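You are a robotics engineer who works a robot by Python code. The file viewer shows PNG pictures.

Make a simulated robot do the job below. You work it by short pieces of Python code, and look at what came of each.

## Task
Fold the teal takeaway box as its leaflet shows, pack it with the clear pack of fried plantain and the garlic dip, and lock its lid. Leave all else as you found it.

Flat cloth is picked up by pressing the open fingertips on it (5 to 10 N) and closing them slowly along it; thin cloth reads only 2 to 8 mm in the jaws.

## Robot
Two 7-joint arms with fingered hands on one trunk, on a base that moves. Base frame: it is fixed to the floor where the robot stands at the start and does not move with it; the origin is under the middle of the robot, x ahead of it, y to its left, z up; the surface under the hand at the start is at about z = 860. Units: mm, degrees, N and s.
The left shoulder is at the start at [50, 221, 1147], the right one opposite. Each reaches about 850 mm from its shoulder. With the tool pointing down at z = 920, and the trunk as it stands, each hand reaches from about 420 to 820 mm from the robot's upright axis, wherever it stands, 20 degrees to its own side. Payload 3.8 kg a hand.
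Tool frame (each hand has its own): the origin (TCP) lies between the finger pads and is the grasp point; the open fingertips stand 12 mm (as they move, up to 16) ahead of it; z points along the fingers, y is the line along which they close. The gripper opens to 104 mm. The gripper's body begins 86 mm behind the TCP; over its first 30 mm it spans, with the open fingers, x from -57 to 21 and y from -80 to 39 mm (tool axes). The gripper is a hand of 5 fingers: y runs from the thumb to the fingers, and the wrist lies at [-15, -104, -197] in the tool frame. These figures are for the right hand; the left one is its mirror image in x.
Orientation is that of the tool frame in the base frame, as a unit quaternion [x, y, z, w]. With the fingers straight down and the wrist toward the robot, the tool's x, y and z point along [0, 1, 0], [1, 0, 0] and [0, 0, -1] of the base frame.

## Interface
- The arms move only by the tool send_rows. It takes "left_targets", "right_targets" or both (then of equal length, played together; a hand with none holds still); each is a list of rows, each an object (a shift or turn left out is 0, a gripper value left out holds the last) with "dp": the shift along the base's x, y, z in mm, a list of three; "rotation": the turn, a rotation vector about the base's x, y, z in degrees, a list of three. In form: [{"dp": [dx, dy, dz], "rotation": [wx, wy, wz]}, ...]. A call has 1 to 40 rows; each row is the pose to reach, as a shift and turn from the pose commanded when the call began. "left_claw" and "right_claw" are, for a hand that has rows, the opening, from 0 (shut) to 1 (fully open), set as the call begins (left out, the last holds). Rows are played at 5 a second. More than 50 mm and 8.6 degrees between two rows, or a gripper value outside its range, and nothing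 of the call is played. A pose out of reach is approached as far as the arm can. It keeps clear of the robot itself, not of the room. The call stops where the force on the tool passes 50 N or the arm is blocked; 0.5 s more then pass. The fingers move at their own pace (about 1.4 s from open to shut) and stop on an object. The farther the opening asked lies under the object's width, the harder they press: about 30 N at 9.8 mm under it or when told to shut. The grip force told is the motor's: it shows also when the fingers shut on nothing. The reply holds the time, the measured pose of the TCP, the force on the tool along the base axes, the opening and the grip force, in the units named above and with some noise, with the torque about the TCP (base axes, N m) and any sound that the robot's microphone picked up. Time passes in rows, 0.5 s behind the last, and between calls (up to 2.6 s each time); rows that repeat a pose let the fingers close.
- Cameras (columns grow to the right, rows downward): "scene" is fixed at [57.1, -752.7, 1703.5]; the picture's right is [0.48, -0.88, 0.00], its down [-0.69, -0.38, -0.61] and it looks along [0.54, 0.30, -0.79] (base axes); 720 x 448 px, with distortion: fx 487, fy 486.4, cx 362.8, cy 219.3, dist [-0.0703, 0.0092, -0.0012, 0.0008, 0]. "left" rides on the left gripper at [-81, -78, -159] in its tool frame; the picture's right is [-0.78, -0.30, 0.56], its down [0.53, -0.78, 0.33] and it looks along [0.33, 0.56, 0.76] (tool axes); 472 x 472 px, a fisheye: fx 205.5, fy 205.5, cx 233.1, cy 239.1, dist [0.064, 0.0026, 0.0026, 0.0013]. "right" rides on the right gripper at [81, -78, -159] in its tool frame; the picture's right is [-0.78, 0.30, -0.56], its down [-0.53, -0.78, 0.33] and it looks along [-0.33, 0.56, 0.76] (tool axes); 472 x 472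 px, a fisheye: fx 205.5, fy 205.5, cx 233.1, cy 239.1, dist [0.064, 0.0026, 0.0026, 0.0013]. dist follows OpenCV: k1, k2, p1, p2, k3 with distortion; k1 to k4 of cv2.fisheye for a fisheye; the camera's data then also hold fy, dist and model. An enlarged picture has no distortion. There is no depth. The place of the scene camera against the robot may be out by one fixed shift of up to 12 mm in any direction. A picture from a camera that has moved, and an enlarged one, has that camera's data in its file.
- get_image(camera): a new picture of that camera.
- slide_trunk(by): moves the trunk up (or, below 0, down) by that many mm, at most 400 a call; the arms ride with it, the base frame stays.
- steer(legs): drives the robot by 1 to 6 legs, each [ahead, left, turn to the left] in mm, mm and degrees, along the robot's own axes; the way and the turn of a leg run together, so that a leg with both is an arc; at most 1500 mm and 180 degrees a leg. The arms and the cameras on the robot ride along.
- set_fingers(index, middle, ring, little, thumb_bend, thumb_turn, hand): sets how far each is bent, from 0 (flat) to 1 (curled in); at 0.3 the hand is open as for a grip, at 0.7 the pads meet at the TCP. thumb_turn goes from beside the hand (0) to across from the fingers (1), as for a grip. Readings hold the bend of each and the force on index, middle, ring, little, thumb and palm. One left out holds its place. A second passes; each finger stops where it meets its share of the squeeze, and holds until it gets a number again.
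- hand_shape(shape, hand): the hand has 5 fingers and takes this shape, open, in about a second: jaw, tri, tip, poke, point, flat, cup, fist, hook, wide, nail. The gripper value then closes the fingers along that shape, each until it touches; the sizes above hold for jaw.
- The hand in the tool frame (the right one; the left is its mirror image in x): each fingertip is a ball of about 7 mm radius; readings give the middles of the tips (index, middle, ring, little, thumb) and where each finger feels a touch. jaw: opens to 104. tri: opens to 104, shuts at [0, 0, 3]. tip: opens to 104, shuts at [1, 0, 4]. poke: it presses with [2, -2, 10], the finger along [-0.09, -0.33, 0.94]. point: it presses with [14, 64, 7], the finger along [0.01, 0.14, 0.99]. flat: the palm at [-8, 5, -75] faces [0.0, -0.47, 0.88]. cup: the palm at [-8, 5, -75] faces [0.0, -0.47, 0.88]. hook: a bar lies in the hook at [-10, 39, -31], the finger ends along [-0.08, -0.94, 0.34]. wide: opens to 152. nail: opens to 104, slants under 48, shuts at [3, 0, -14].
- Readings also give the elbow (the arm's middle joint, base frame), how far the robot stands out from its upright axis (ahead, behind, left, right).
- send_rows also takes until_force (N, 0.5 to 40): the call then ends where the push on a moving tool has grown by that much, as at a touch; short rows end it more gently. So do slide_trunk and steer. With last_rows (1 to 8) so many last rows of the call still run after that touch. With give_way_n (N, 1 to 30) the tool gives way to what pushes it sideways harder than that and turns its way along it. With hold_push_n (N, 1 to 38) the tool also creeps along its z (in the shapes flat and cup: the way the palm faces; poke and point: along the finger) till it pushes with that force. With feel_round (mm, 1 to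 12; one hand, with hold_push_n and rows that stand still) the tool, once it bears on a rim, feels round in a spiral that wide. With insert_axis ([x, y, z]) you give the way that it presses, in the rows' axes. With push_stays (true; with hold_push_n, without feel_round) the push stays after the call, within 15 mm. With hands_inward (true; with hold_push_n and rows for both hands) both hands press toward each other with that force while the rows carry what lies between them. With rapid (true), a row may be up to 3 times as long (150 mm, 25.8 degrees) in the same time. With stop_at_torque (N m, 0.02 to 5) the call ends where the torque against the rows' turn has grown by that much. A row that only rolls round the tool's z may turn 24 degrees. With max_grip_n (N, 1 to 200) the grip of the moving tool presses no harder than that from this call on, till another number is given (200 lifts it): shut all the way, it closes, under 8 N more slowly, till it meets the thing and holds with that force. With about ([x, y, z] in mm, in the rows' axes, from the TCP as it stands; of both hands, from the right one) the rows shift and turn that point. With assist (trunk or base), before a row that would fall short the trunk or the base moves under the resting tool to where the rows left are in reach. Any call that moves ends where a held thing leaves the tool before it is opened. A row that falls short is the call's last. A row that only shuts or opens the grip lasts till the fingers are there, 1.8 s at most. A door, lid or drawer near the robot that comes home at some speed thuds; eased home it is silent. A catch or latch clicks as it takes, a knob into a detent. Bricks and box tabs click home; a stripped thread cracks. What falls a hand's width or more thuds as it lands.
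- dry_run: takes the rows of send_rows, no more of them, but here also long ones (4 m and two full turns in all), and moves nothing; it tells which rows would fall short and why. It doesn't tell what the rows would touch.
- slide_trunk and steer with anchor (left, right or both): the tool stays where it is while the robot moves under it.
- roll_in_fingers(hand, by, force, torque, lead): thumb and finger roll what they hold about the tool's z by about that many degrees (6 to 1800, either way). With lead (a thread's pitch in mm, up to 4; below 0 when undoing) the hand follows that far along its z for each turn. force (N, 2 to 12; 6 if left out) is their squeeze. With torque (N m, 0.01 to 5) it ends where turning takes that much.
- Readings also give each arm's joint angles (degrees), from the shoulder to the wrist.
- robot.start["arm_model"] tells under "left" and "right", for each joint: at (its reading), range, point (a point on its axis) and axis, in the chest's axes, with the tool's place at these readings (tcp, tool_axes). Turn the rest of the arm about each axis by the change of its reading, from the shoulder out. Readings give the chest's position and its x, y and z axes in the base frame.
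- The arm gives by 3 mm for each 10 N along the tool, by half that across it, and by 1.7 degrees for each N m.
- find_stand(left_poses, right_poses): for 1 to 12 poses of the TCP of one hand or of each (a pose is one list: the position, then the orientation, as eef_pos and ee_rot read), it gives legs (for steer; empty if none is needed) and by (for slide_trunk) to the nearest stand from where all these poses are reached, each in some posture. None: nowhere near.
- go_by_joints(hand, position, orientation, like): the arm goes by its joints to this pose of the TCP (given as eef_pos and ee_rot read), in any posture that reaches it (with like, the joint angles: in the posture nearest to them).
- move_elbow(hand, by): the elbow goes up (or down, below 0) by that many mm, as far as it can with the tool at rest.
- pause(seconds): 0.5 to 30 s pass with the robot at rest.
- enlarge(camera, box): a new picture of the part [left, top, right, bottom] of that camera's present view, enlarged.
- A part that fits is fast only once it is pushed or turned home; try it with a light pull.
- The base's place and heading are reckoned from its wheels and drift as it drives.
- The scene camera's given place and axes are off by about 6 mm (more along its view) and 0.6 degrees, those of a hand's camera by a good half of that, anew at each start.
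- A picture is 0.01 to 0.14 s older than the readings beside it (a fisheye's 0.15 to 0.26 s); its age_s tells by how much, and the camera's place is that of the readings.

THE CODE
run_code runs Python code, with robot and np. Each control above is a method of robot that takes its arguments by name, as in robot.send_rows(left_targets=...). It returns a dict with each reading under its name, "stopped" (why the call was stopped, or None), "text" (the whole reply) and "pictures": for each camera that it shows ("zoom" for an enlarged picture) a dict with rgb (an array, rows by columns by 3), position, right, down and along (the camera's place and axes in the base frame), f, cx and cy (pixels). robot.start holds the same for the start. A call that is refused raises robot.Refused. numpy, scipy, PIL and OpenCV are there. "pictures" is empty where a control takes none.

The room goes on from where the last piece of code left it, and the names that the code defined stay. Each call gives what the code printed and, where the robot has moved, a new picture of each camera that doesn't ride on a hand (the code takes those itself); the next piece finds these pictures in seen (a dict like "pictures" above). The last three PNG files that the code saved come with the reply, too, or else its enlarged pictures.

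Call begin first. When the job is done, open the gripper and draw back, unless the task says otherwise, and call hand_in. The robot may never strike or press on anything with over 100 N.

Request:
begin()

```text
The code runs in /workdir/runs/start0.
time: 0.0
left_eef_pos: [534.6, -46.6, 1097.6]
left_ee_rot: [0.707, 0.707, 0.001, 0.0]
left_contact_force: [0.1, -0.1, 0.0]
left_torque: [-0.03, 0.0, 0.02]
left_opening: 104.0
left_grip_force: 0.0
left_shape: jaw
left_bend: [0.3, 0.3, 0.3, 0.3, 0.3, 0.97]
left_finger forces: [0.0, 0.0, 0.1, 0.1, 0.0, 0.1]
left_fingertips: [[-5.9, 58.5, 3.1], [11.3, 58.6, 4.1], [28.0, 59.6, -0.6], [43.0, 57.2, -18.9], [0.0, -59.7, 2.2]]
left_joint angles: [80.5, -0.5, -44.4, 90.4, 26.3, -115.2, 50.6]
left_elbow: [331.9, 197.2, 1078.0]
right_eef_pos: [344.4, -495.0, 1050.4]
right_ee_rot: [0.708, 0.706, 0.0, 0.001]
right_contact_force: [0.0, -0.2, 0.2]
right_torque: [-0.01, -0.01, 0.01]
right_opening: 103.7
right_grip_force: 0.0
right_shape: jaw
right_bend: [0.3, 0.3, 0.3, 0.3, 0.3, 0.97]
right_finger forces: [0.0, 0.0, 0.0, 0.0, 0.0, 0.0]
right_fingertips: [[5.4, 57.8, 3.0], [-10.7, 59.4, 4.0], [-28.2, 59.1, -0.1], [-42.7, 56.8, -19.3], [0.0, -59.6, 2.6]]
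right_joint angles: [-3.2, 53.5, 59.4, 120.4, 71.8, -105.6, -2.0]
right_elbow: [36.2, -472.3, 991.8]
trunk travel left (down, up): [-225.0, 231.0]
robot x, y, heading: [0.2, -2.4, 0.1]
stands out: [611.0, 323.0, 296.0, 558.0]
chest position: [10.2, -0.3, 1151.3]
chest axes: [[0.99, 0.0, -0.141], [0.0, 1.0, 0.0001], [0.141, -0.0001, 0.99]]
at 0 s; pictures: scene
```

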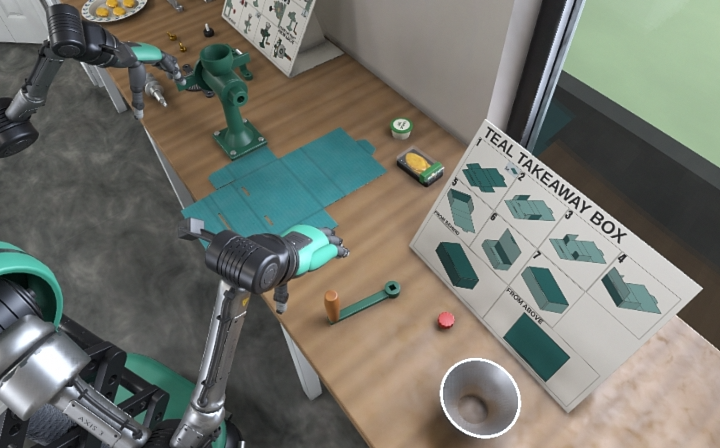

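```python
from PIL import Image
import json
print(robot.start.keys())
print({k:v for k,v in robot.start['pictures']['scene'].items() if k!='rgb'})
r=robot.enlarge(camera='scene',box=[400,110,710,420])
print(r['text'])
print(r['pictures']['zoom']['rgb'].shape)
r2=robot.enlarge(camera='scene',box=[170,100,460,280])
```

```text
dict_keys(['stopped', 'text', 'time', 'left_eef_pos', 'left_ee_rot', 'left_contact_force', 'left_torque', 'left_opening', 'left_grip_force', 'left_shape', 'left_bend', 'left_finger forces', 'left_fingertips', 'left_joint angles', 'left_elbow', 'right_eef_pos', 'right_ee_rot', 'right_contact_force', 'right_torque', 'right_opening', 'right_grip_force', 'right_shape', 'right_bend', 'right_finger forces', 'right_fingertips', 'right_joint angles', 'right_elbow', 'trunk travel left (down, up)', 'robot x, y, heading', 'stands out', 'chest position', 'chest axes', 'pictures', 'arm_model'])
{'position': array([  57.1, -752.7, 1703.5]), 'right': array([ 0.4827, -0.8758,  0.    ]), 'down': array([-0.6927, -0.3818, -0.6118]), 'along': array([ 0.5358,  0.2953, -0.791 ]), 'f': 487.0, 'cx': 362.8, 'cy': 219.3, 'fy': 486.4, 'dist': array([-0.0703,  0.0092, -0.0012,  0.0008,  0.    ]), 'model': 'radial', 'age_s': 0.049}
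1.39 times; it has an f, cx and cy of its own
(450, 720, 3)
at 0 s; pictures: 002_zoom.png, 003_zoom.png
```

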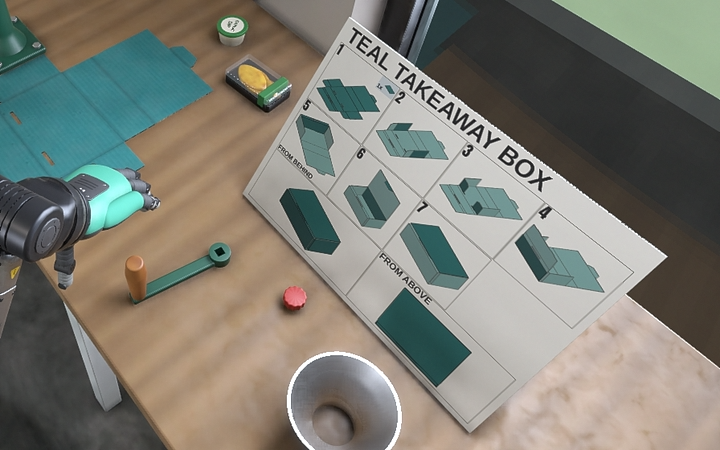

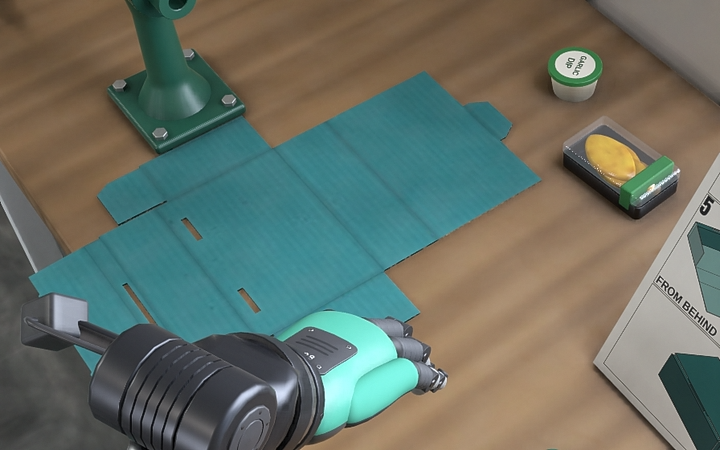

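```python
import cv2
def zoom(cam,box):
    r=robot.enlarge(camera=cam,box=box)
    return r['pictures']['zoom']
def save(img,name):
    Image.fromarray(np.ascontiguousarray(img).astype(np.uint8)).save(name)
z1=zoom('scene',[450,150,570,225]); 
z2=zoom('scene',[540,220,670,320]);
z3=zoom('scene',[430,180,550,285]);
```

```text
at 0 s; pictures: 004_zoom.png, 005_zoom.png, 006_zoom.png
```

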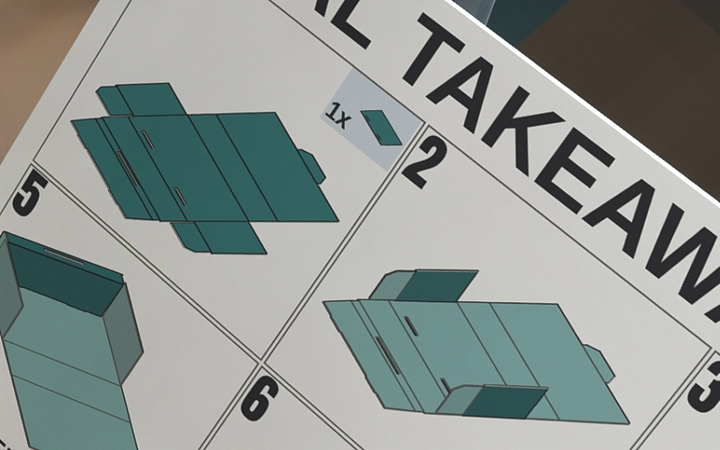

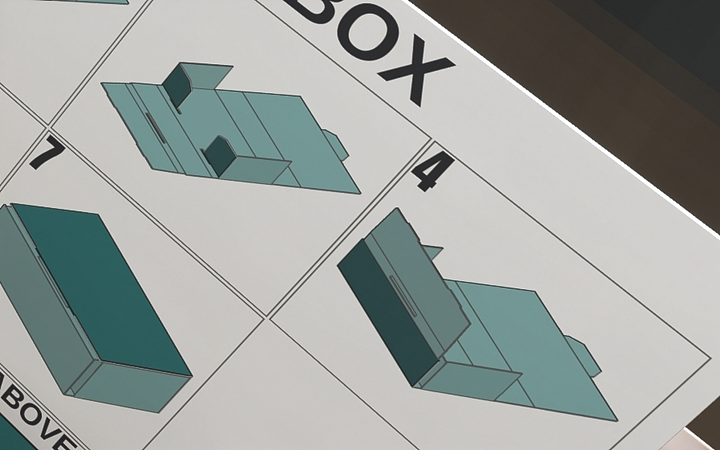

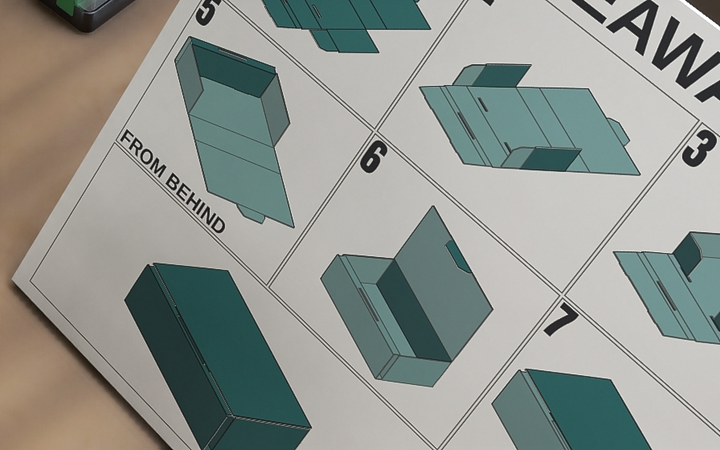

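```python
from scipy.spatial.transform import Rotation as Rot
def ray(P,u,v):
    pts=np.array([[[u,v]]],float)
    K=np.array([[P['f'],0,P['cx']],[0,P.get('fy',P['f']),P['cy']],[0,0,1]])
    m=P.get('model',None)
    d=P.get('dist',None)
    if d is None or m is None:
        x=(u-P['cx'])/P['f']; y=(v-P['cy'])/P.get('fy',P['f'])
    elif 'fish' in m:
        xd=(u-P['cx'])/P['f']; yd=(v-P['cy'])/P['fy']; rd=np.hypot(xd,yd)
        th=rd
        for i in range(20):
            th=rd/(1+d[0]*th**2+d[1]*th**4+d[2]*th**6+d[3]*th**8)
        s=np.sin(th)/max(rd,1e-9)
        w=P['right']*xd*s+P['down']*yd*s+P['along']*np.cos(th)
        return w/np.linalg.norm(w)
    else:
        x,y=cv2.undistortPoints(pts,K,np.array(d,float))[0,0]
    w=P['right']*x+P['down']*y+P['along']
    return w/np.linalg.norm(w)
def proj(P,X):
    X=np.atleast_2d(np.array(X,float))-P['position']
    x=X@P['right'];y=X@P['down'];z=X@P['along']
    m=P.get('model',None); d=P.get('dist',None); fy=P.get('fy',P['f'])
    if d is None or m is None:
        a=x/z;b=y/z
    elif 'fish' in m:
        r=np.hypot(x,y);th=np.arctan2(r,z)
        rd=th*(1+d[0]*th**2+d[1]*th**4+d[2]*th**6+d[3]*th**8)
        a=x/np.maximum(r,1e-9)*rd;b=y/np.maximum(r,1e-9)*rd
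    else:
        a0=x/z;b0=y/z;r2=a0**2+b0**2
        k=1+d[0]*r2+d[1]*r2**2+d[4]*r2**3
        a=a0*k+2*d[2]*a0*b0+d[3]*(r2+2*a0**2);b=b0*k+d[2]*(r2+2*b0**2)+2*d[3]*a0*b0
    return np.stack([a*P['f']+P['cx'],b*fy+P['cy']],1)
def hit(P,u,v,z=860):
    w=ray(P,u,v);t=(z-P['position'][2])/w[2]
    return P['position']+t*w
def ortho(P,x0,x1,y0,y1,z=860,s=2.0):
    # picture up = +x, left = +y
    xs=np.arange(x1,x0,-1/s);ys=np.arange(y1,y0,-1/s)
    Y,X=np.meshgrid(ys,xs)
    uv=proj(P,np.stack([X.ravel(),Y.ravel(),np.full(X.size,z)],1)).astype(np.float32)
    im=cv2.remap(np.ascontiguousarray(P['rgb']),uv[:,0].reshape(X.shape),uv[:,1].reshape(X.shape),cv2.INTER_CUBIC)
    return im
def grid(im,x0,x1,y0,y1,s,step=50):
    im=im.copy()
    for x in np.arange(np.ceil(x0/step)*step,x1,step):
        r=int(round((x1-x)*s)); cv2.line(im,(0,r),(12,r),(255,255,0),1); cv2.putText(im,str(int(x)),(14,r+4),0,0.4,(255,255,0),1)
        for y in np.arange(np.ceil(y0/step)*step,y1,step):
            c=int(round((y1-y)*s)); cv2.drawMarker(im,(c,r),(255,255,0),cv2.MARKER_CROSS,6,1)
    for y in np.arange(np.ceil(y0/step)*step,y1,step):
        c=int(round((y1-y)*s)); cv2.line(im,(c,0),(c,12),(255,255,0),1); cv2.putText(im,str(int(y)),(c-15,24),0,0.4,(255,255,0),1)
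    return im
def img(cam):
    return robot.get_image(camera=cam)['pictures'][cam]
L=img('left');R=img('right')
print({k:v for k,v in R.items() if k!='rgb'})
print({k:v for k,v in z1.items() if k!='rgb'})
save(np.hstack([L['rgb'],R['rgb']]),'a.png')
Z=r2['pictures']['zoom']
save(grid(ortho(Z,280,900,-550,50,860,1.6),280,900,-550,50,1.6),'b.png')
print(robot.start['arm_model'])
```

```text
{'position': array([ 266.8, -416. , 1208.8]), 'right': array([ 0.2959, -0.7756,  0.5575]), 'down': array([-0.7765, -0.5353, -0.3326]), 'along': array([ 0.5563, -0.3345, -0.7606]), 'f': 205.5, 'cx': 233.1, 'cy': 239.1, 'fy': 205.5, 'dist': array([0.064 , 0.0026, 0.0026, 0.0013]), 'model': 'fisheye', 'age_s': 0.256}
{'position': array([  57.1, -752.7, 1703.5]), 'right': array([ 0.4827, -0.8758,  0.    ]), 'down': array([-0.6927, -0.3818, -0.6118]), 'along': array([ 0.5358,  0.2953, -0.791 ]), 'f': 2861.5, 'cx': -513.2, 'cy': 413.6, 'age_s': 0.049}
{'left': {'at': [80.54, -0.45, -44.38, 90.45, 26.29, -115.17, 50.6], 'range': [[-66.0, 170.0], [-23.0, 147.0], [-147.0, 147.0], [2.0, 144.0], [-164.0, 164.0], [-115.0, 115.0], [-172.0, 172.0]], 'point': [[39.7, 152.2, 0.2], [39.7, 221.3, 0.2], [126.1, 220.6, -14.2], [331.1, 198.2, -26.9], [371.2, 124.5, 42.7], [394.5, -31.5, 200.4], [433.4, -31.5, 161.6]], 'axis': [[0.0, -1.0, 0.0001], [0.1642, 0.0001, 0.9864], [-0.9864, 0.008, 0.1642], [-0.1205, -0.7148, -0.6889], [-0.1042, 0.6992, -0.7073], [-0.5453, -0.6349, -0.5474], [-0.7085, 0.0001, 0.7057]], 'slides': [False, False, False, False, False, False, False], 'tcp': [525.7, -46.5, 19.9], 'tool_axes': [[-0.0001, 1.0, -0.0002], [0.99, 0.0001, 0.1411], [0.1411, -0.0002, -0.99]]}, 'right': {'at': [-3.21, 53.49, 59.39, 120.43, 71.81, -105.62, -2.04], 'range': [[-66.0, 170.0], [-23.0, 147.0], [-147.0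, 147.0], [2.0, 144.0], [-164.0, 164.0], [-115.0, 115.0], [-172.0, 172.0]], 'point': [[39.7, -151.9, 0.3], [39.7, -220.9, 0.3], [36.8, -291.4, -51.8], [46.2, -470.8, -153.6], [104.8, -502.6, -67.3], [213.8, -510.2, 127.1], [252.7, -510.2, 88.3]], 'axis': [[0.0, -1.0, 0.0001], [-0.9984, 0.0, 0.0559], [-0.0332, -0.8039, -0.5939], [-0.8364, -0.3029, 0.4568], [0.4886, -0.0342, 0.8719], [-0.0251, -0.9994, -0.0251], [0.7084, -0.0001, -0.7058]], 'slides': [False, False, False, False, False, False, False], 'tcp': [345.0, -495.2, -53.4], 'tool_axes': [[0.0, 1.0, -0.0001], [0.99, 0.0, 0.1411], [0.1411, -0.0001, -0.99]]}}
at 0 s; pictures: a.png, b.png
```

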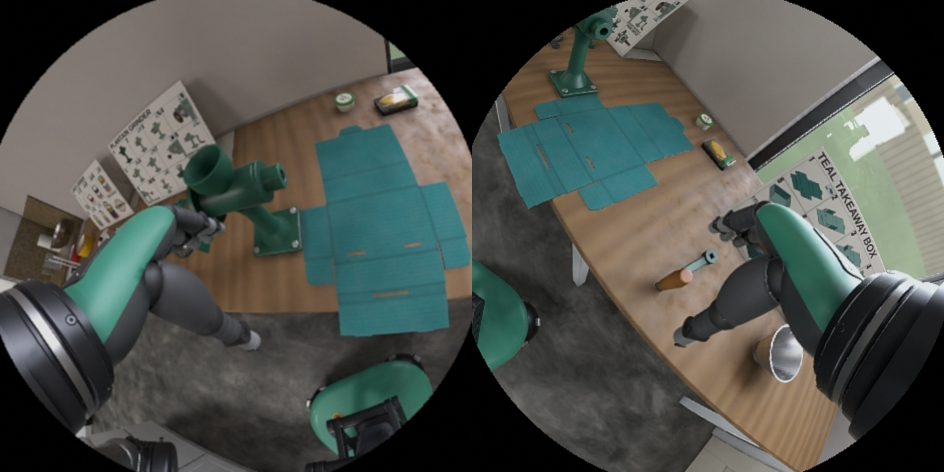

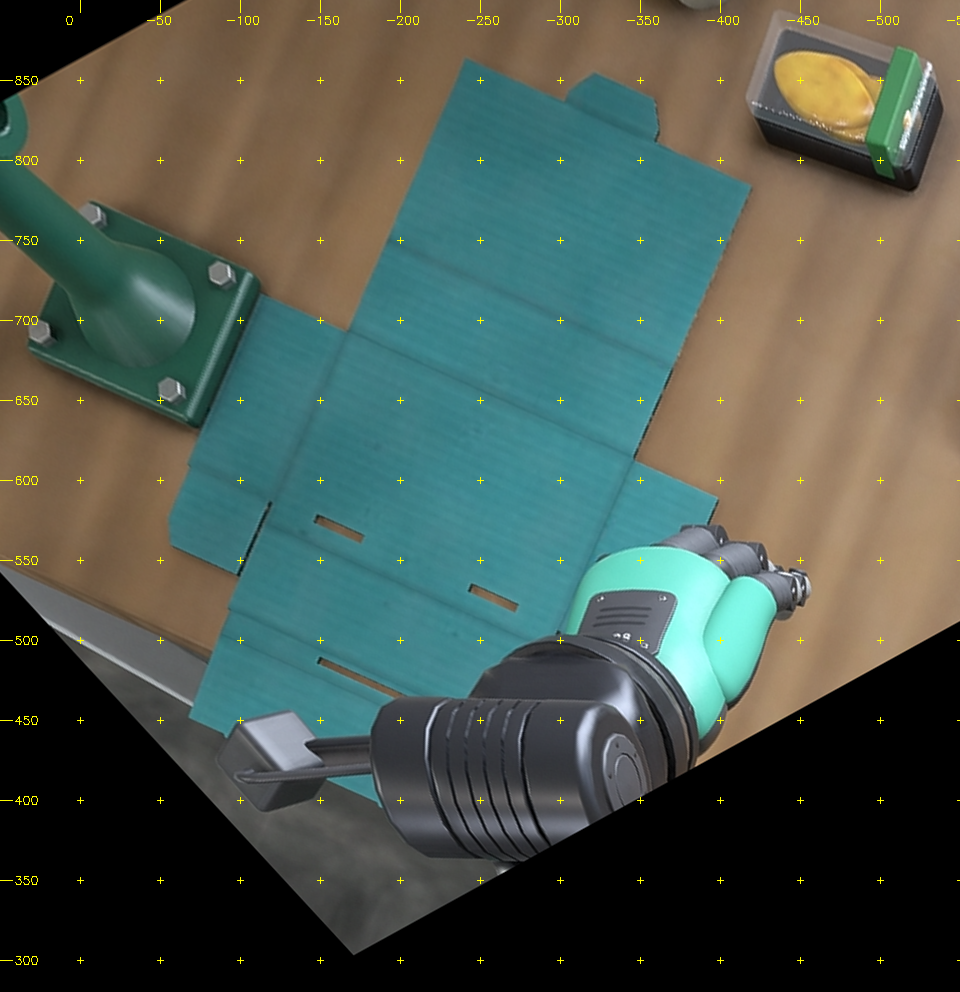

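```python
zl=zoom('left',[290,110,472,345])
zr=zoom('right',[15,70,250,225])
zw=zoom('scene',[0,0,360,224])
print(zl['rgb'].shape,zr['rgb'].shape)
```

```text
(472, 472, 3) (472, 472, 3)
at 0 s; pictures: 009_zoom.png, 010_zoom.png, 011_zoom.png
```

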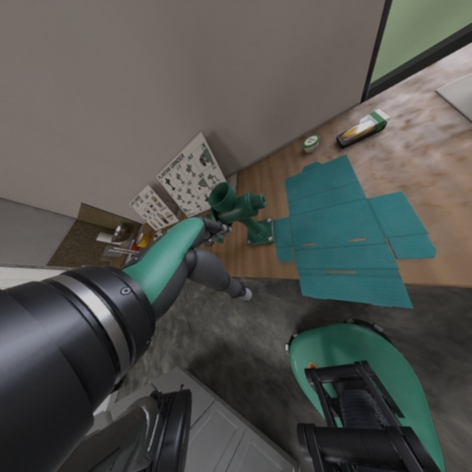

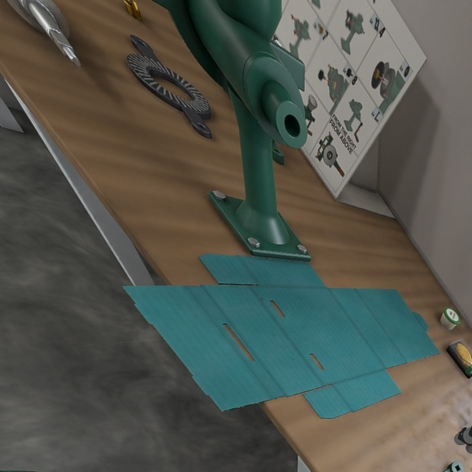

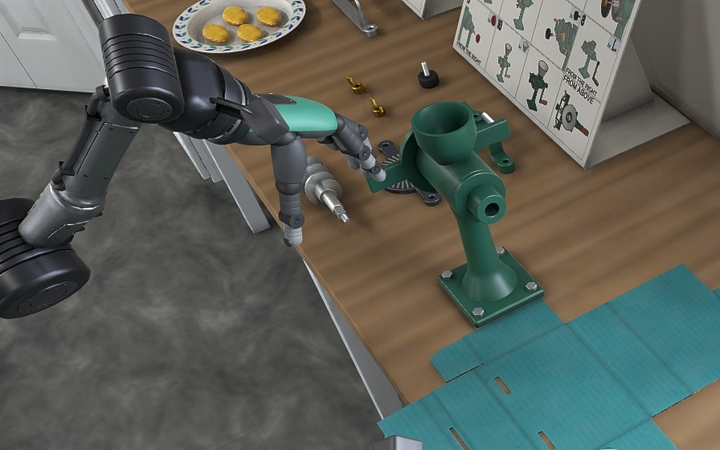

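```python
S=robot.start['pictures']['scene']
# leaflet corners in the scene picture
cs=[(485,119),(703,289),(569,412),(410,249)]
def rectify(boxes,W=1800,H=1250):
    rays=[ray(S,*c) for c in cs]
    # homography from leaflet coords to rays
    src=np.float32([[0,0],[W,0],[W,H],[0,H]])
    dst=np.float32([[r@S['right']/(r@S['along']),r@S['down']/(r@S['along'])] for r in rays])
    Hm=cv2.getPerspectiveTransform(src,dst)
    out=np.zeros((H,W,3),np.uint8);best=np.full((H,W),-1e9)
    U,V=np.meshgrid(np.arange(W),np.arange(H))
    q=np.stack([U.ravel(),V.ravel(),np.ones(U.size)],1)@Hm.T
    a=q[:,0]/q[:,2];b=q[:,1]/q[:,2]
    for bx in boxes:
        z=zoom('scene',bx)
        u=(a*z['f']+z['cx']).reshape(H,W).astype(np.float32);v=(b*z['f']+z['cy']).reshape(H,W).astype(np.float32)
        im=cv2.remap(np.ascontiguousarray(z['rgb']),u,v,cv2.INTER_CUBIC)
        sc=np.minimum(np.minimum(u,720-u),np.minimum(v,450-v))
        m=(sc>best)&(sc>0)
        out[m]=im[m];best[m]=sc[m]
    return out
boxes=[[x,y,x+120,y+75] for x,y in [(440,130),(480,180),(410,180),(530,215),(590,250),(410,235),(480,240),(480,300),(560,290)]]
lf=rectify(boxes)
save(lf[130:520,:1000].repeat(1,0),'l0.png')
save(lf,'l.png')
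```

```text
at 0 s; pictures: l0.png, l.png
```

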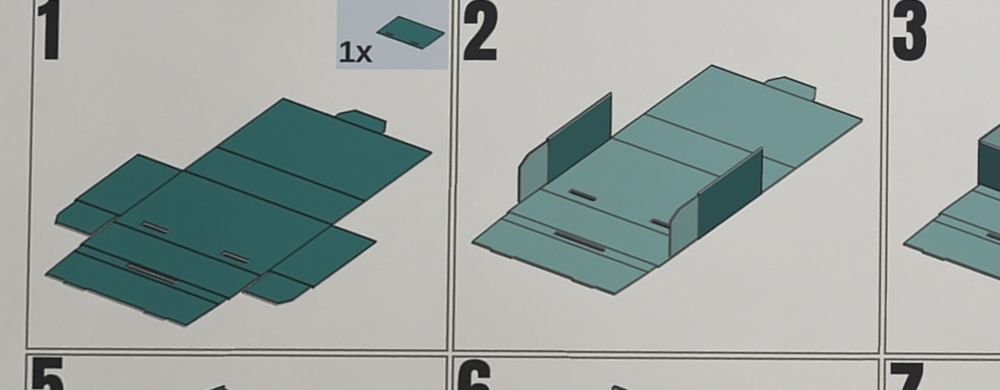

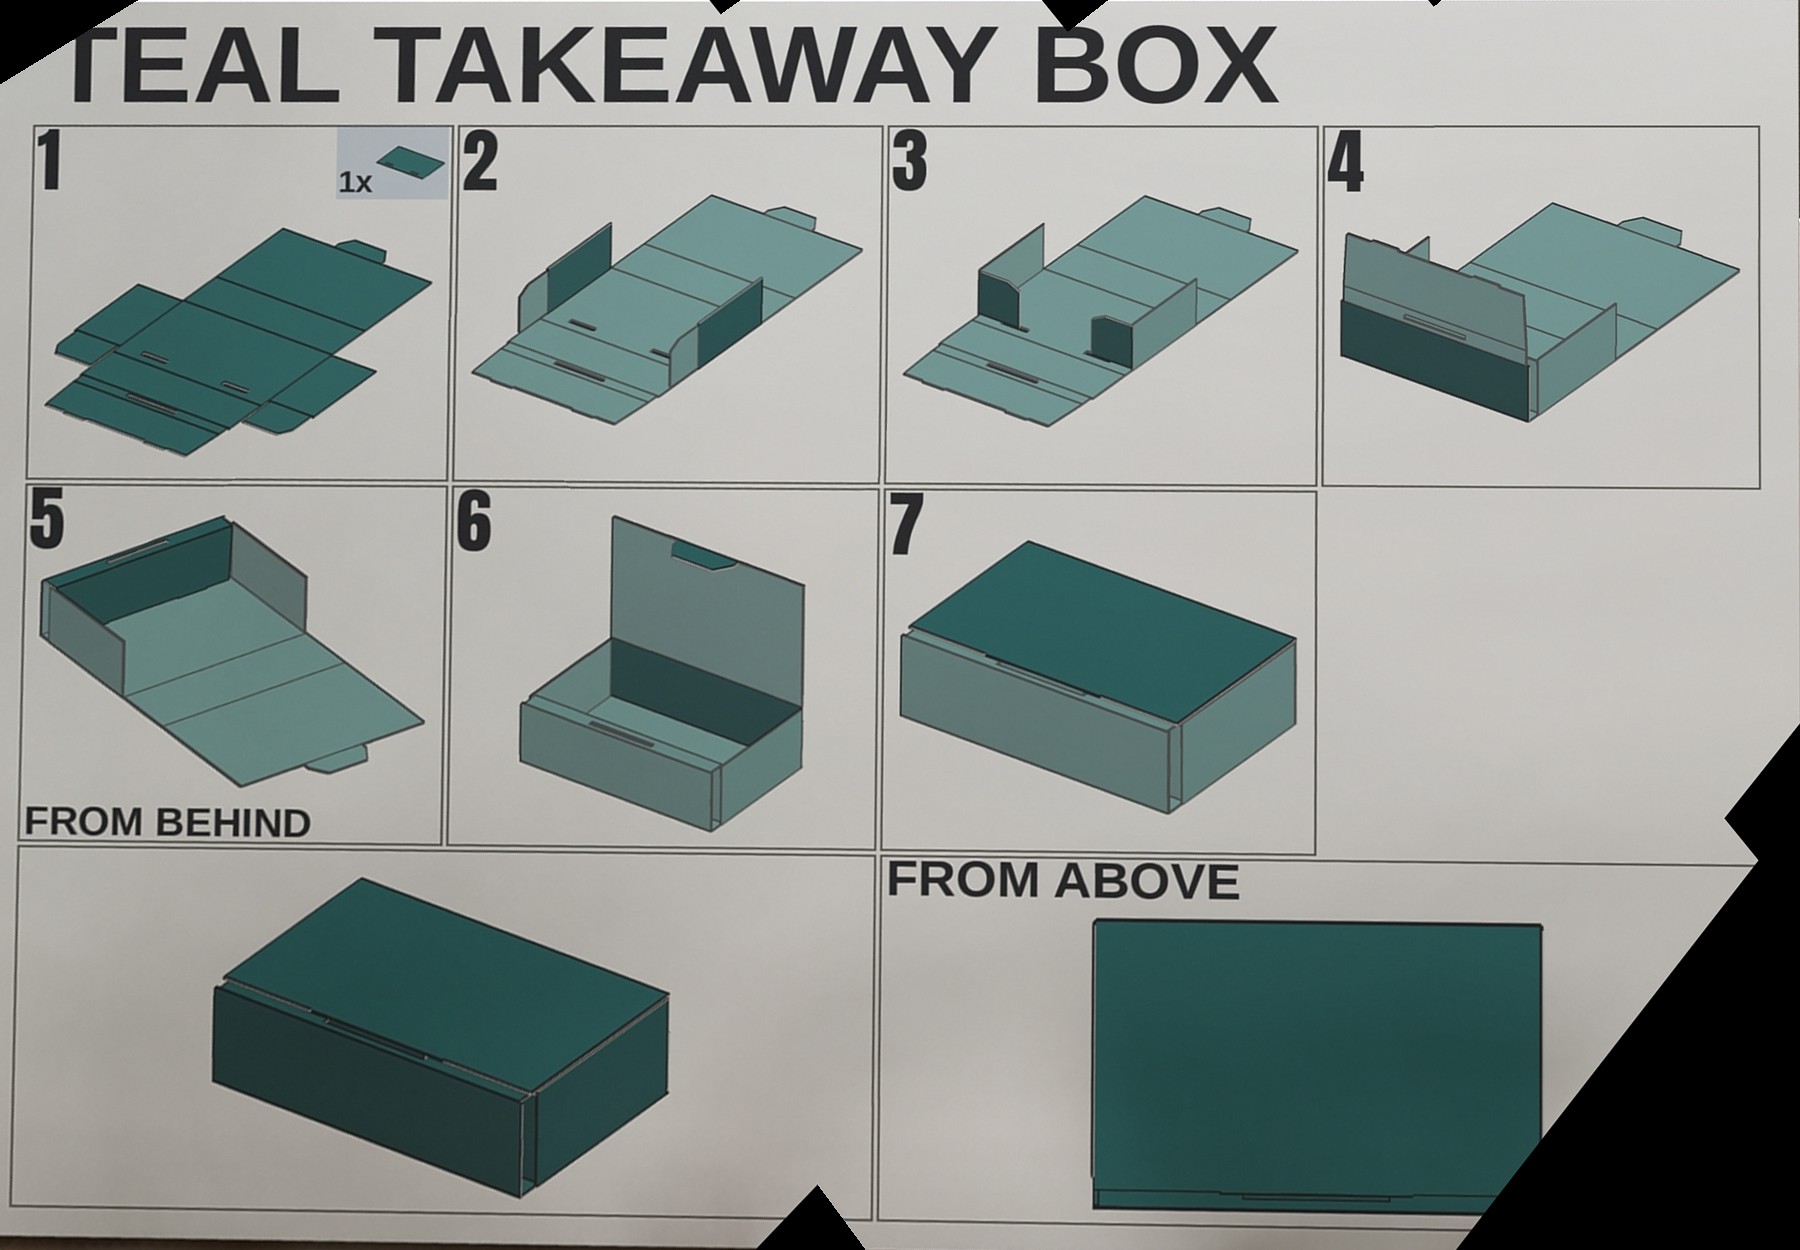

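```python
A=np.radians(-22.8)
def RT(): return Rot.from_rotvec([0,0,A])
def toT(p): return RT().inv().apply(np.array(p,float))
def toB(p): return RT().apply(np.array(p,float))
st=dict(robot.start)
def upd(r):
    global st
    st.update({k:v for k,v in r.items() if k not in('pictures',)})
    return r
def pose(h):
    return toT(st[h+'_eef_pos']), RT().inv()*Rot.from_quat(st[h+'_ee_rot'])
def tips(h):
    p,R_=pose(h); return p+R_.apply(np.array(st[h+'_fingertips']))
np.set_printoptions(precision=1,suppress=True,linewidth=160)
def show(hs=('left','right')):
    if isinstance(hs,str): hs=(hs,)
    for h in hs:
        p,R_=pose(h);M=R_.as_matrix()
        print(h,'p',p,'y',np.round(M[:,1],2).tolist(),'z',np.round(M[:,2],2).tolist(),'F',toT(st[h+'_contact_force']),'open',st[h+'_opening'],'ff',st[h+'_finger forces'],'J',np.round(st[h+'_joint angles']).astype(int).tolist(),'elb',toT(st[h+'_elbow']).round().astype(int).tolist())
    print(' t',st['time'],'stopped',st['stopped'])
def orthoT(P,u0,u1,v0,v1,z=860,s=2.0,g=50):
    us=np.arange(u1,u0,-1/s);vs=np.arange(v1,v0,-1/s)
    V,U=np.meshgrid(vs,us)
    uv=proj(P,toB(np.stack([U.ravel(),V.ravel(),np.full(U.size,z)],1))).astype(np.float32)
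    im=cv2.remap(np.ascontiguousarray(P['rgb']),uv[:,0].reshape(U.shape),uv[:,1].reshape(U.shape),cv2.INTER_CUBIC)
    return grid(im,u0,u1,v0,v1,s,g) if g else im
save(np.hstack([orthoT(S,350,1100,-600,500,860,0.9,100)]),'a.png')
save(np.hstack([orthoT(L,400,1000,-220,260,860,1.5),orthoT(R,400,1000,-220,260,860,1.5)]),'b.png')
show()
```

```text
left p [ 510.9  164.2 1097.6] y [0.92, 0.39, 0.0] z [0.0, 0.0, -1.0] F [ 0.1 -0.1  0. ] open 104.0 ff [0.0, 0.0, 0.1, 0.1, 0.0, 0.1] J [80, 0, -44, 90, 26, -115, 51] elb [230, 310, 1078]
right p [ 509.3 -322.9 1050.4] y [0.92, 0.38, 0.0] z [0.0, -0.0, -1.0] F [ 0.1 -0.2  0.2] open 103.7 ff [0.0, 0.0, 0.0, 0.0, 0.0, 0.0] J [-3, 54, 59, 120, 72, -106, -2] elb [216, -421, 992]
 t 0.0 stopped None
at 0 s; pictures: a.png, b.png
```

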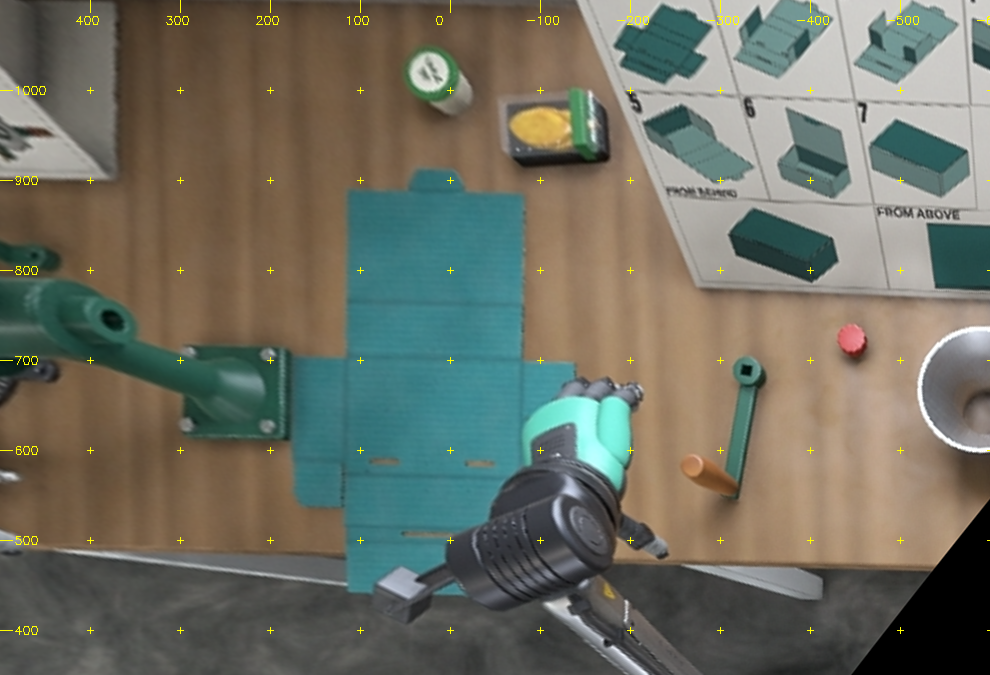

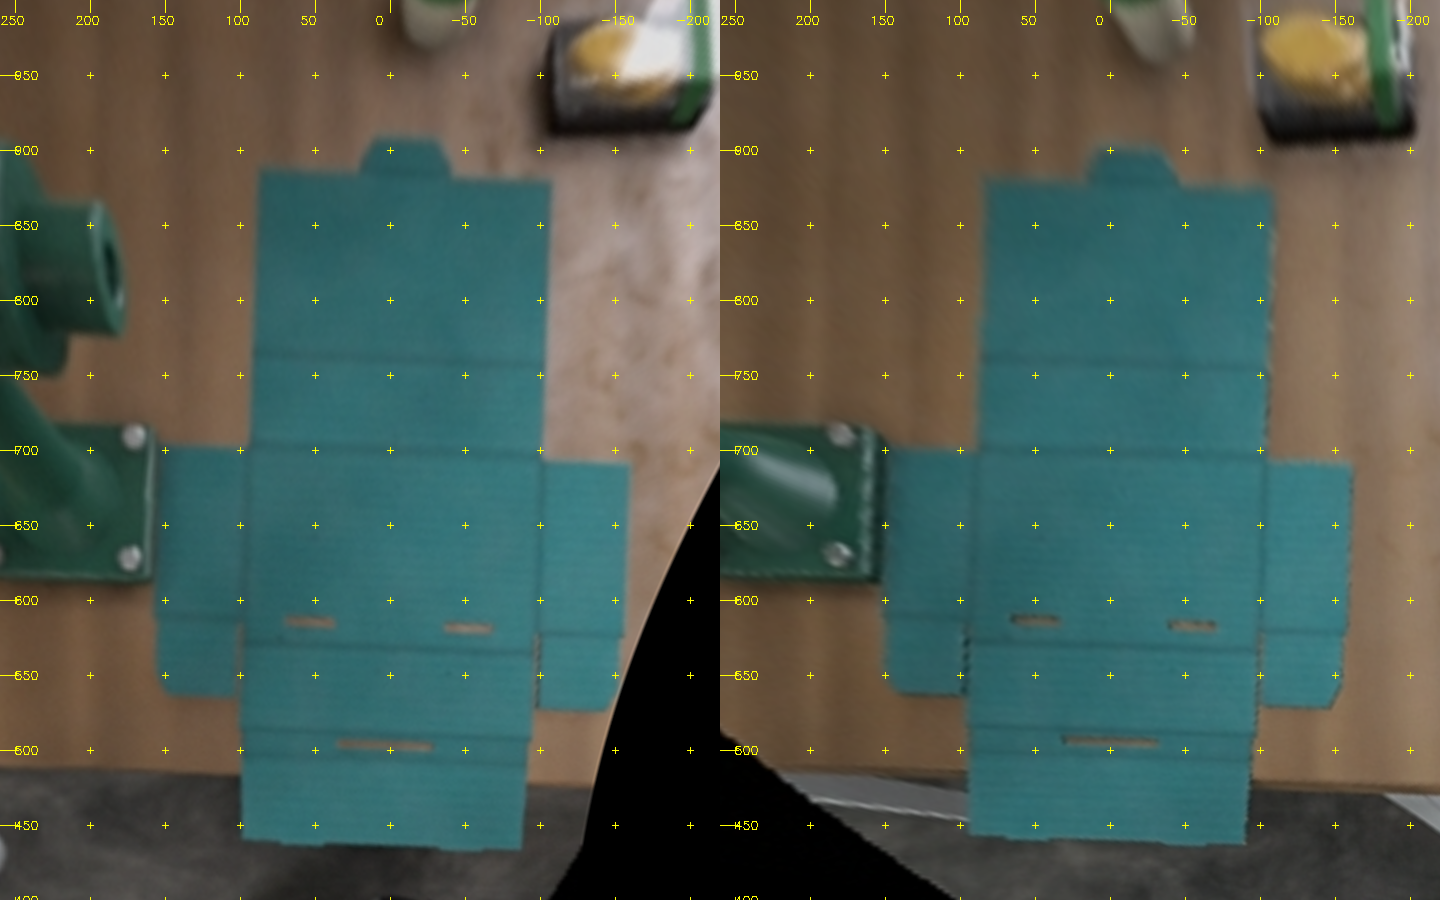

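```python
A=np.radians(-24.4)
r=upd(robot.steer(legs=[[0,0,-24.5],[-130,0,0]]))
print(r['text'])
show()
L=img('left');R=img('right')
save(np.hstack([L['rgb'],R['rgb']]),'a.png')
save(np.hstack([orthoT(L,400,1000,-220,260,860,1.5),orthoT(R,400,1000,-220,260,860,1.5)]),'b.png')
```

```text
time: 2.9
left_eef_pos: [348.2, -210.3, 1098.6]
left_ee_rot: [0.841, 0.54, 0.001, 0.0]
left_contact_force: [-0.8, -0.4, 0.7]
left_torque: [-0.04, -0.01, 0.0]
left_opening: 104.0
left_grip_force: 0.0
left_shape: jaw
left_bend: [0.3, 0.3, 0.3, 0.3, 0.3, 0.97]
left_finger forces: [0.0, 0.0, 0.0, 0.0, 0.0, 0.0]
left_fingertips: [[-5.9, 58.5, 3.1], [11.3, 58.6, 4.1], [28.0, 59.6, -0.6], [43.0, 57.2, -18.9], [0.0, -59.7, 2.2]]
left_joint angles: [80.6, -0.4, -44.4, 90.5, 26.3, -115.2, 50.6]
left_elbow: [269.3, 91.5, 1078.6]
right_eef_pos: [-10.7, -540.7, 1051.6]
right_ee_rot: [0.842, 0.54, 0.001, 0.001]
right_contact_force: [-0.3, -0.6, 0.5]
right_torque: [-0.01, -0.06, 0.0]
right_opening: 103.7
right_grip_force: 0.1
right_shape: jaw
right_bend: [0.3, 0.3, 0.3, 0.3, 0.3, 0.97]
right_finger forces: [0.0, 0.0, 0.0, 0.1, 0.0, 0.0]
right_fingertips: [[5.4, 57.8, 3.0], [-10.7, 59.4, 4.0], [-28.2, 59.1, -0.1], [-42.7, 56.8, -19.3], [0.0, -59.6, 2.6]]
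right_joint angles: [-3.2, 53.5, 59.4, 120.5, 71.8, -105.6, -2.0]
right_elbow: [-282.1, -393.0, 991.2]
trunk travel left (down, up): [-225.0, 231.0]
robot x, y, heading: [-112.6, 53.0, -24.6]
stands out: [609.0, 392.0, 351.0, 558.0]
chest position: [-108.3, 48.3, 1151.7]
chest axes: [[0.9003, -0.4124, -0.1393], [0.4165, 0.9091, 0.0001], [0.1266, -0.0582, 0.9902]]
left p [ 404.   -47.7 1098.6] y [1.0, -0.0, 0.0] z [0.0, 0.0, -1.0] F [-0.6 -0.7  0.7] open 104.0 ff [0.0, 0.0, 0.0, 0.0, 0.0, 0.0] J [81, 0, -44, 90, 26, -115, 51] elb [207, 195, 1079]
right p [ 213.6 -496.8 1051.6] y [1.0, -0.0, 0.0] z [0.0, 0.0, -1.0] F [-0.  -0.7  0.5] open 103.7 ff [0.0, 0.0, 0.0, 0.1, 0.0, 0.0] J [-3, 54, 59, 120, 72, -106, -2] elb [-95, -474, 991]
 t 2.9 stopped None
at 3 s; pictures: scene, a.png, b.png
```

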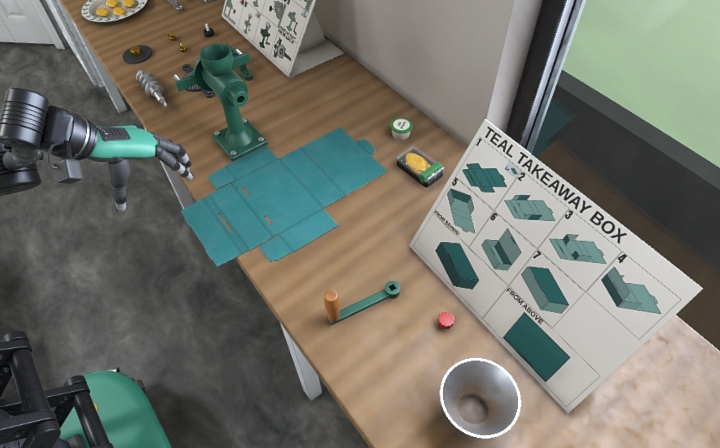

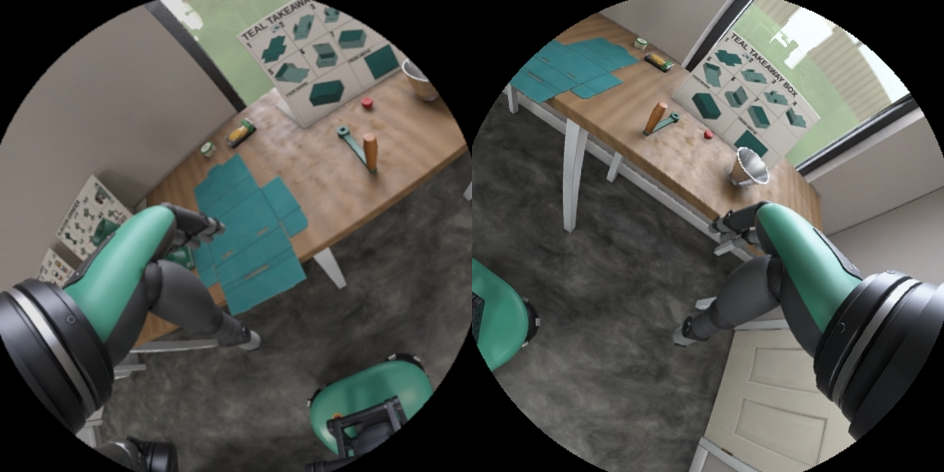

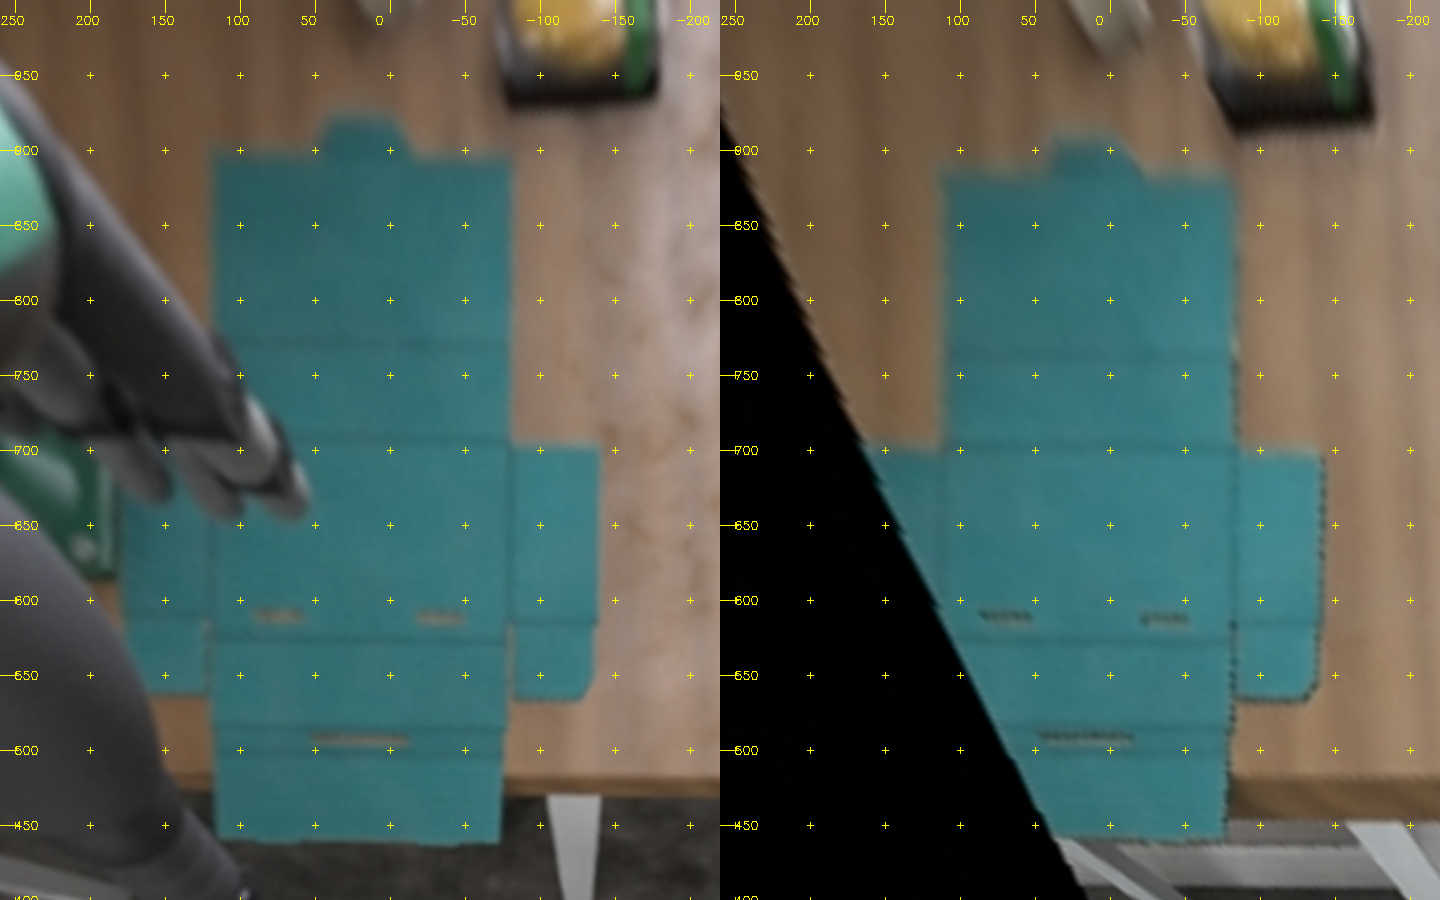

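```python
def mosaic(boxes,u0,u1,v0,v1,z=860,s=3,g=50,fix=None):
    us=np.arange(u1,u0,-1/s);vs=np.arange(v1,v0,-1/s)
    V,U=np.meshgrid(vs,us)
    X=toB(np.stack([U.ravel(),V.ravel(),np.full(U.size,z)],1))
    out=np.zeros(U.shape+(3,),np.uint8);best=np.full(U.shape,-1e9)
    for bx in boxes:
        P=zoom('scene',bx)
        if fix: P=fix(P)
        uv=proj(P,X).astype(np.float32);u=uv[:,0].reshape(U.shape);v=uv[:,1].reshape(U.shape)
        im=cv2.remap(np.ascontiguousarray(P['rgb']),u,v,cv2.INTER_CUBIC)
        sc=np.minimum(np.minimum(u,720-u),np.minimum(v,450-v));m=(sc>best)&(sc>0)
        out[m]=im[m];best[m]=sc[m]
    return grid(out,u0,u1,v0,v1,s,g) if g else out
bl=mosaic([[x,y,x+120,y+75] for x,y in [(170,195),(170,140),(240,195),(230,140),(280,115),(290,160)]],420,940,-150,220,860,3)
save(bl,'a.png')
FK={}
for b in [0,0.1,0.2,0.3,0.45,0.6,0.7,0.85,1.0]:
    r=upd(robot.set_fingers(hand='right',index=b,middle=b,ring=b,little=b,thumb_bend=0.0,thumb_turn=0.0))
    FK[b]=np.array(r['right_fingertips']);print(b,r['right_bend'],r['right_fingertips'])
```

```text
0 [0.09, 0.0, 0.0, 0.0, 0.04, 0.38] [[10.7, 85.3, -12.3], [-10.9, 106.1, -18.6], [-31.7, 96.9, -23.5], [-53.4, 76.3, -36.1], [85.4, -68.2, -44.0]]
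0.1 [0.11, 0.02, 0.1, 0.1, 0.02, 0.0] [[8.9, 82.7, -11.8], [-9.9, 102.4, -13.5], [-31.2, 86.2, -13.3], [-50.4, 69.6, -30.6], [107.0, -45.5, -89.2]]
0.2 [0.19, 0.18, 0.2, 0.2, 0.02, 0.0] [[7.7, 72.6, -4.3], [-10.7, 78.3, -0.1], [-28.9, 74.3, -6.4], [-46.6, 63.7, -24.4], [107.0, -45.5, -89.2]]
0.3 [0.3, 0.3, 0.3, 0.3, 0.02, 0.0] [[6.6, 59.5, 2.5], [-11.2, 58.9, 4.3], [-28.3, 60.8, -0.1], [-43.9, 55.9, -18.7], [107.0, -45.5, -89.2]]
0.45 [0.33, 0.45, 0.45, 0.44, 0.02, 0.0] [[6.4, 53.0, 5.6], [-11.2, 39.4, 3.9], [-28.0, 40.0, 0.2], [-42.5, 42.4, -13.3], [107.0, -45.5, -89.2]]
0.6 [0.56, 0.6, 0.6, 0.47, 0.02, 0.0] [[6.5, 24.3, 4.7], [-11.4, 19.6, 4.2], [-28.5, 20.8, 0.0], [-45.2, 35.8, -11.0], [107.0, -45.5, -89.2]]
0.7 [0.7, 0.7, 0.7, 0.56, 0.02, 0.0] [[5.6, 7.1, 4.1], [-10.0, 7.5, 4.1], [-27.9, 7.3, 0.4], [-42.6, 23.7, -9.5], [107.0, -45.5, -89.2]]
0.85 [0.78, 0.82, 0.82, 0.65, 0.02, 0.0] [[4.8, -11.0, -10.0], [-8.9, -13.0, -18.9], [-24.6, -15.2, -24.2], [-41.1, 12.2, -9.9], [107.0, -45.5, -89.2]]
1.0 [0.88, 0.95, 0.95, 0.72, 0.02, 0.0] [[4.3, -17.8, -32.1], [-9.0, -15.6, -47.8], [-23.0, -17.2, -53.9], [-40.1, 0.9, -11.0], [107.0, -45.5, -89.2]]
at 15 s; pictures: scene, a.png
```

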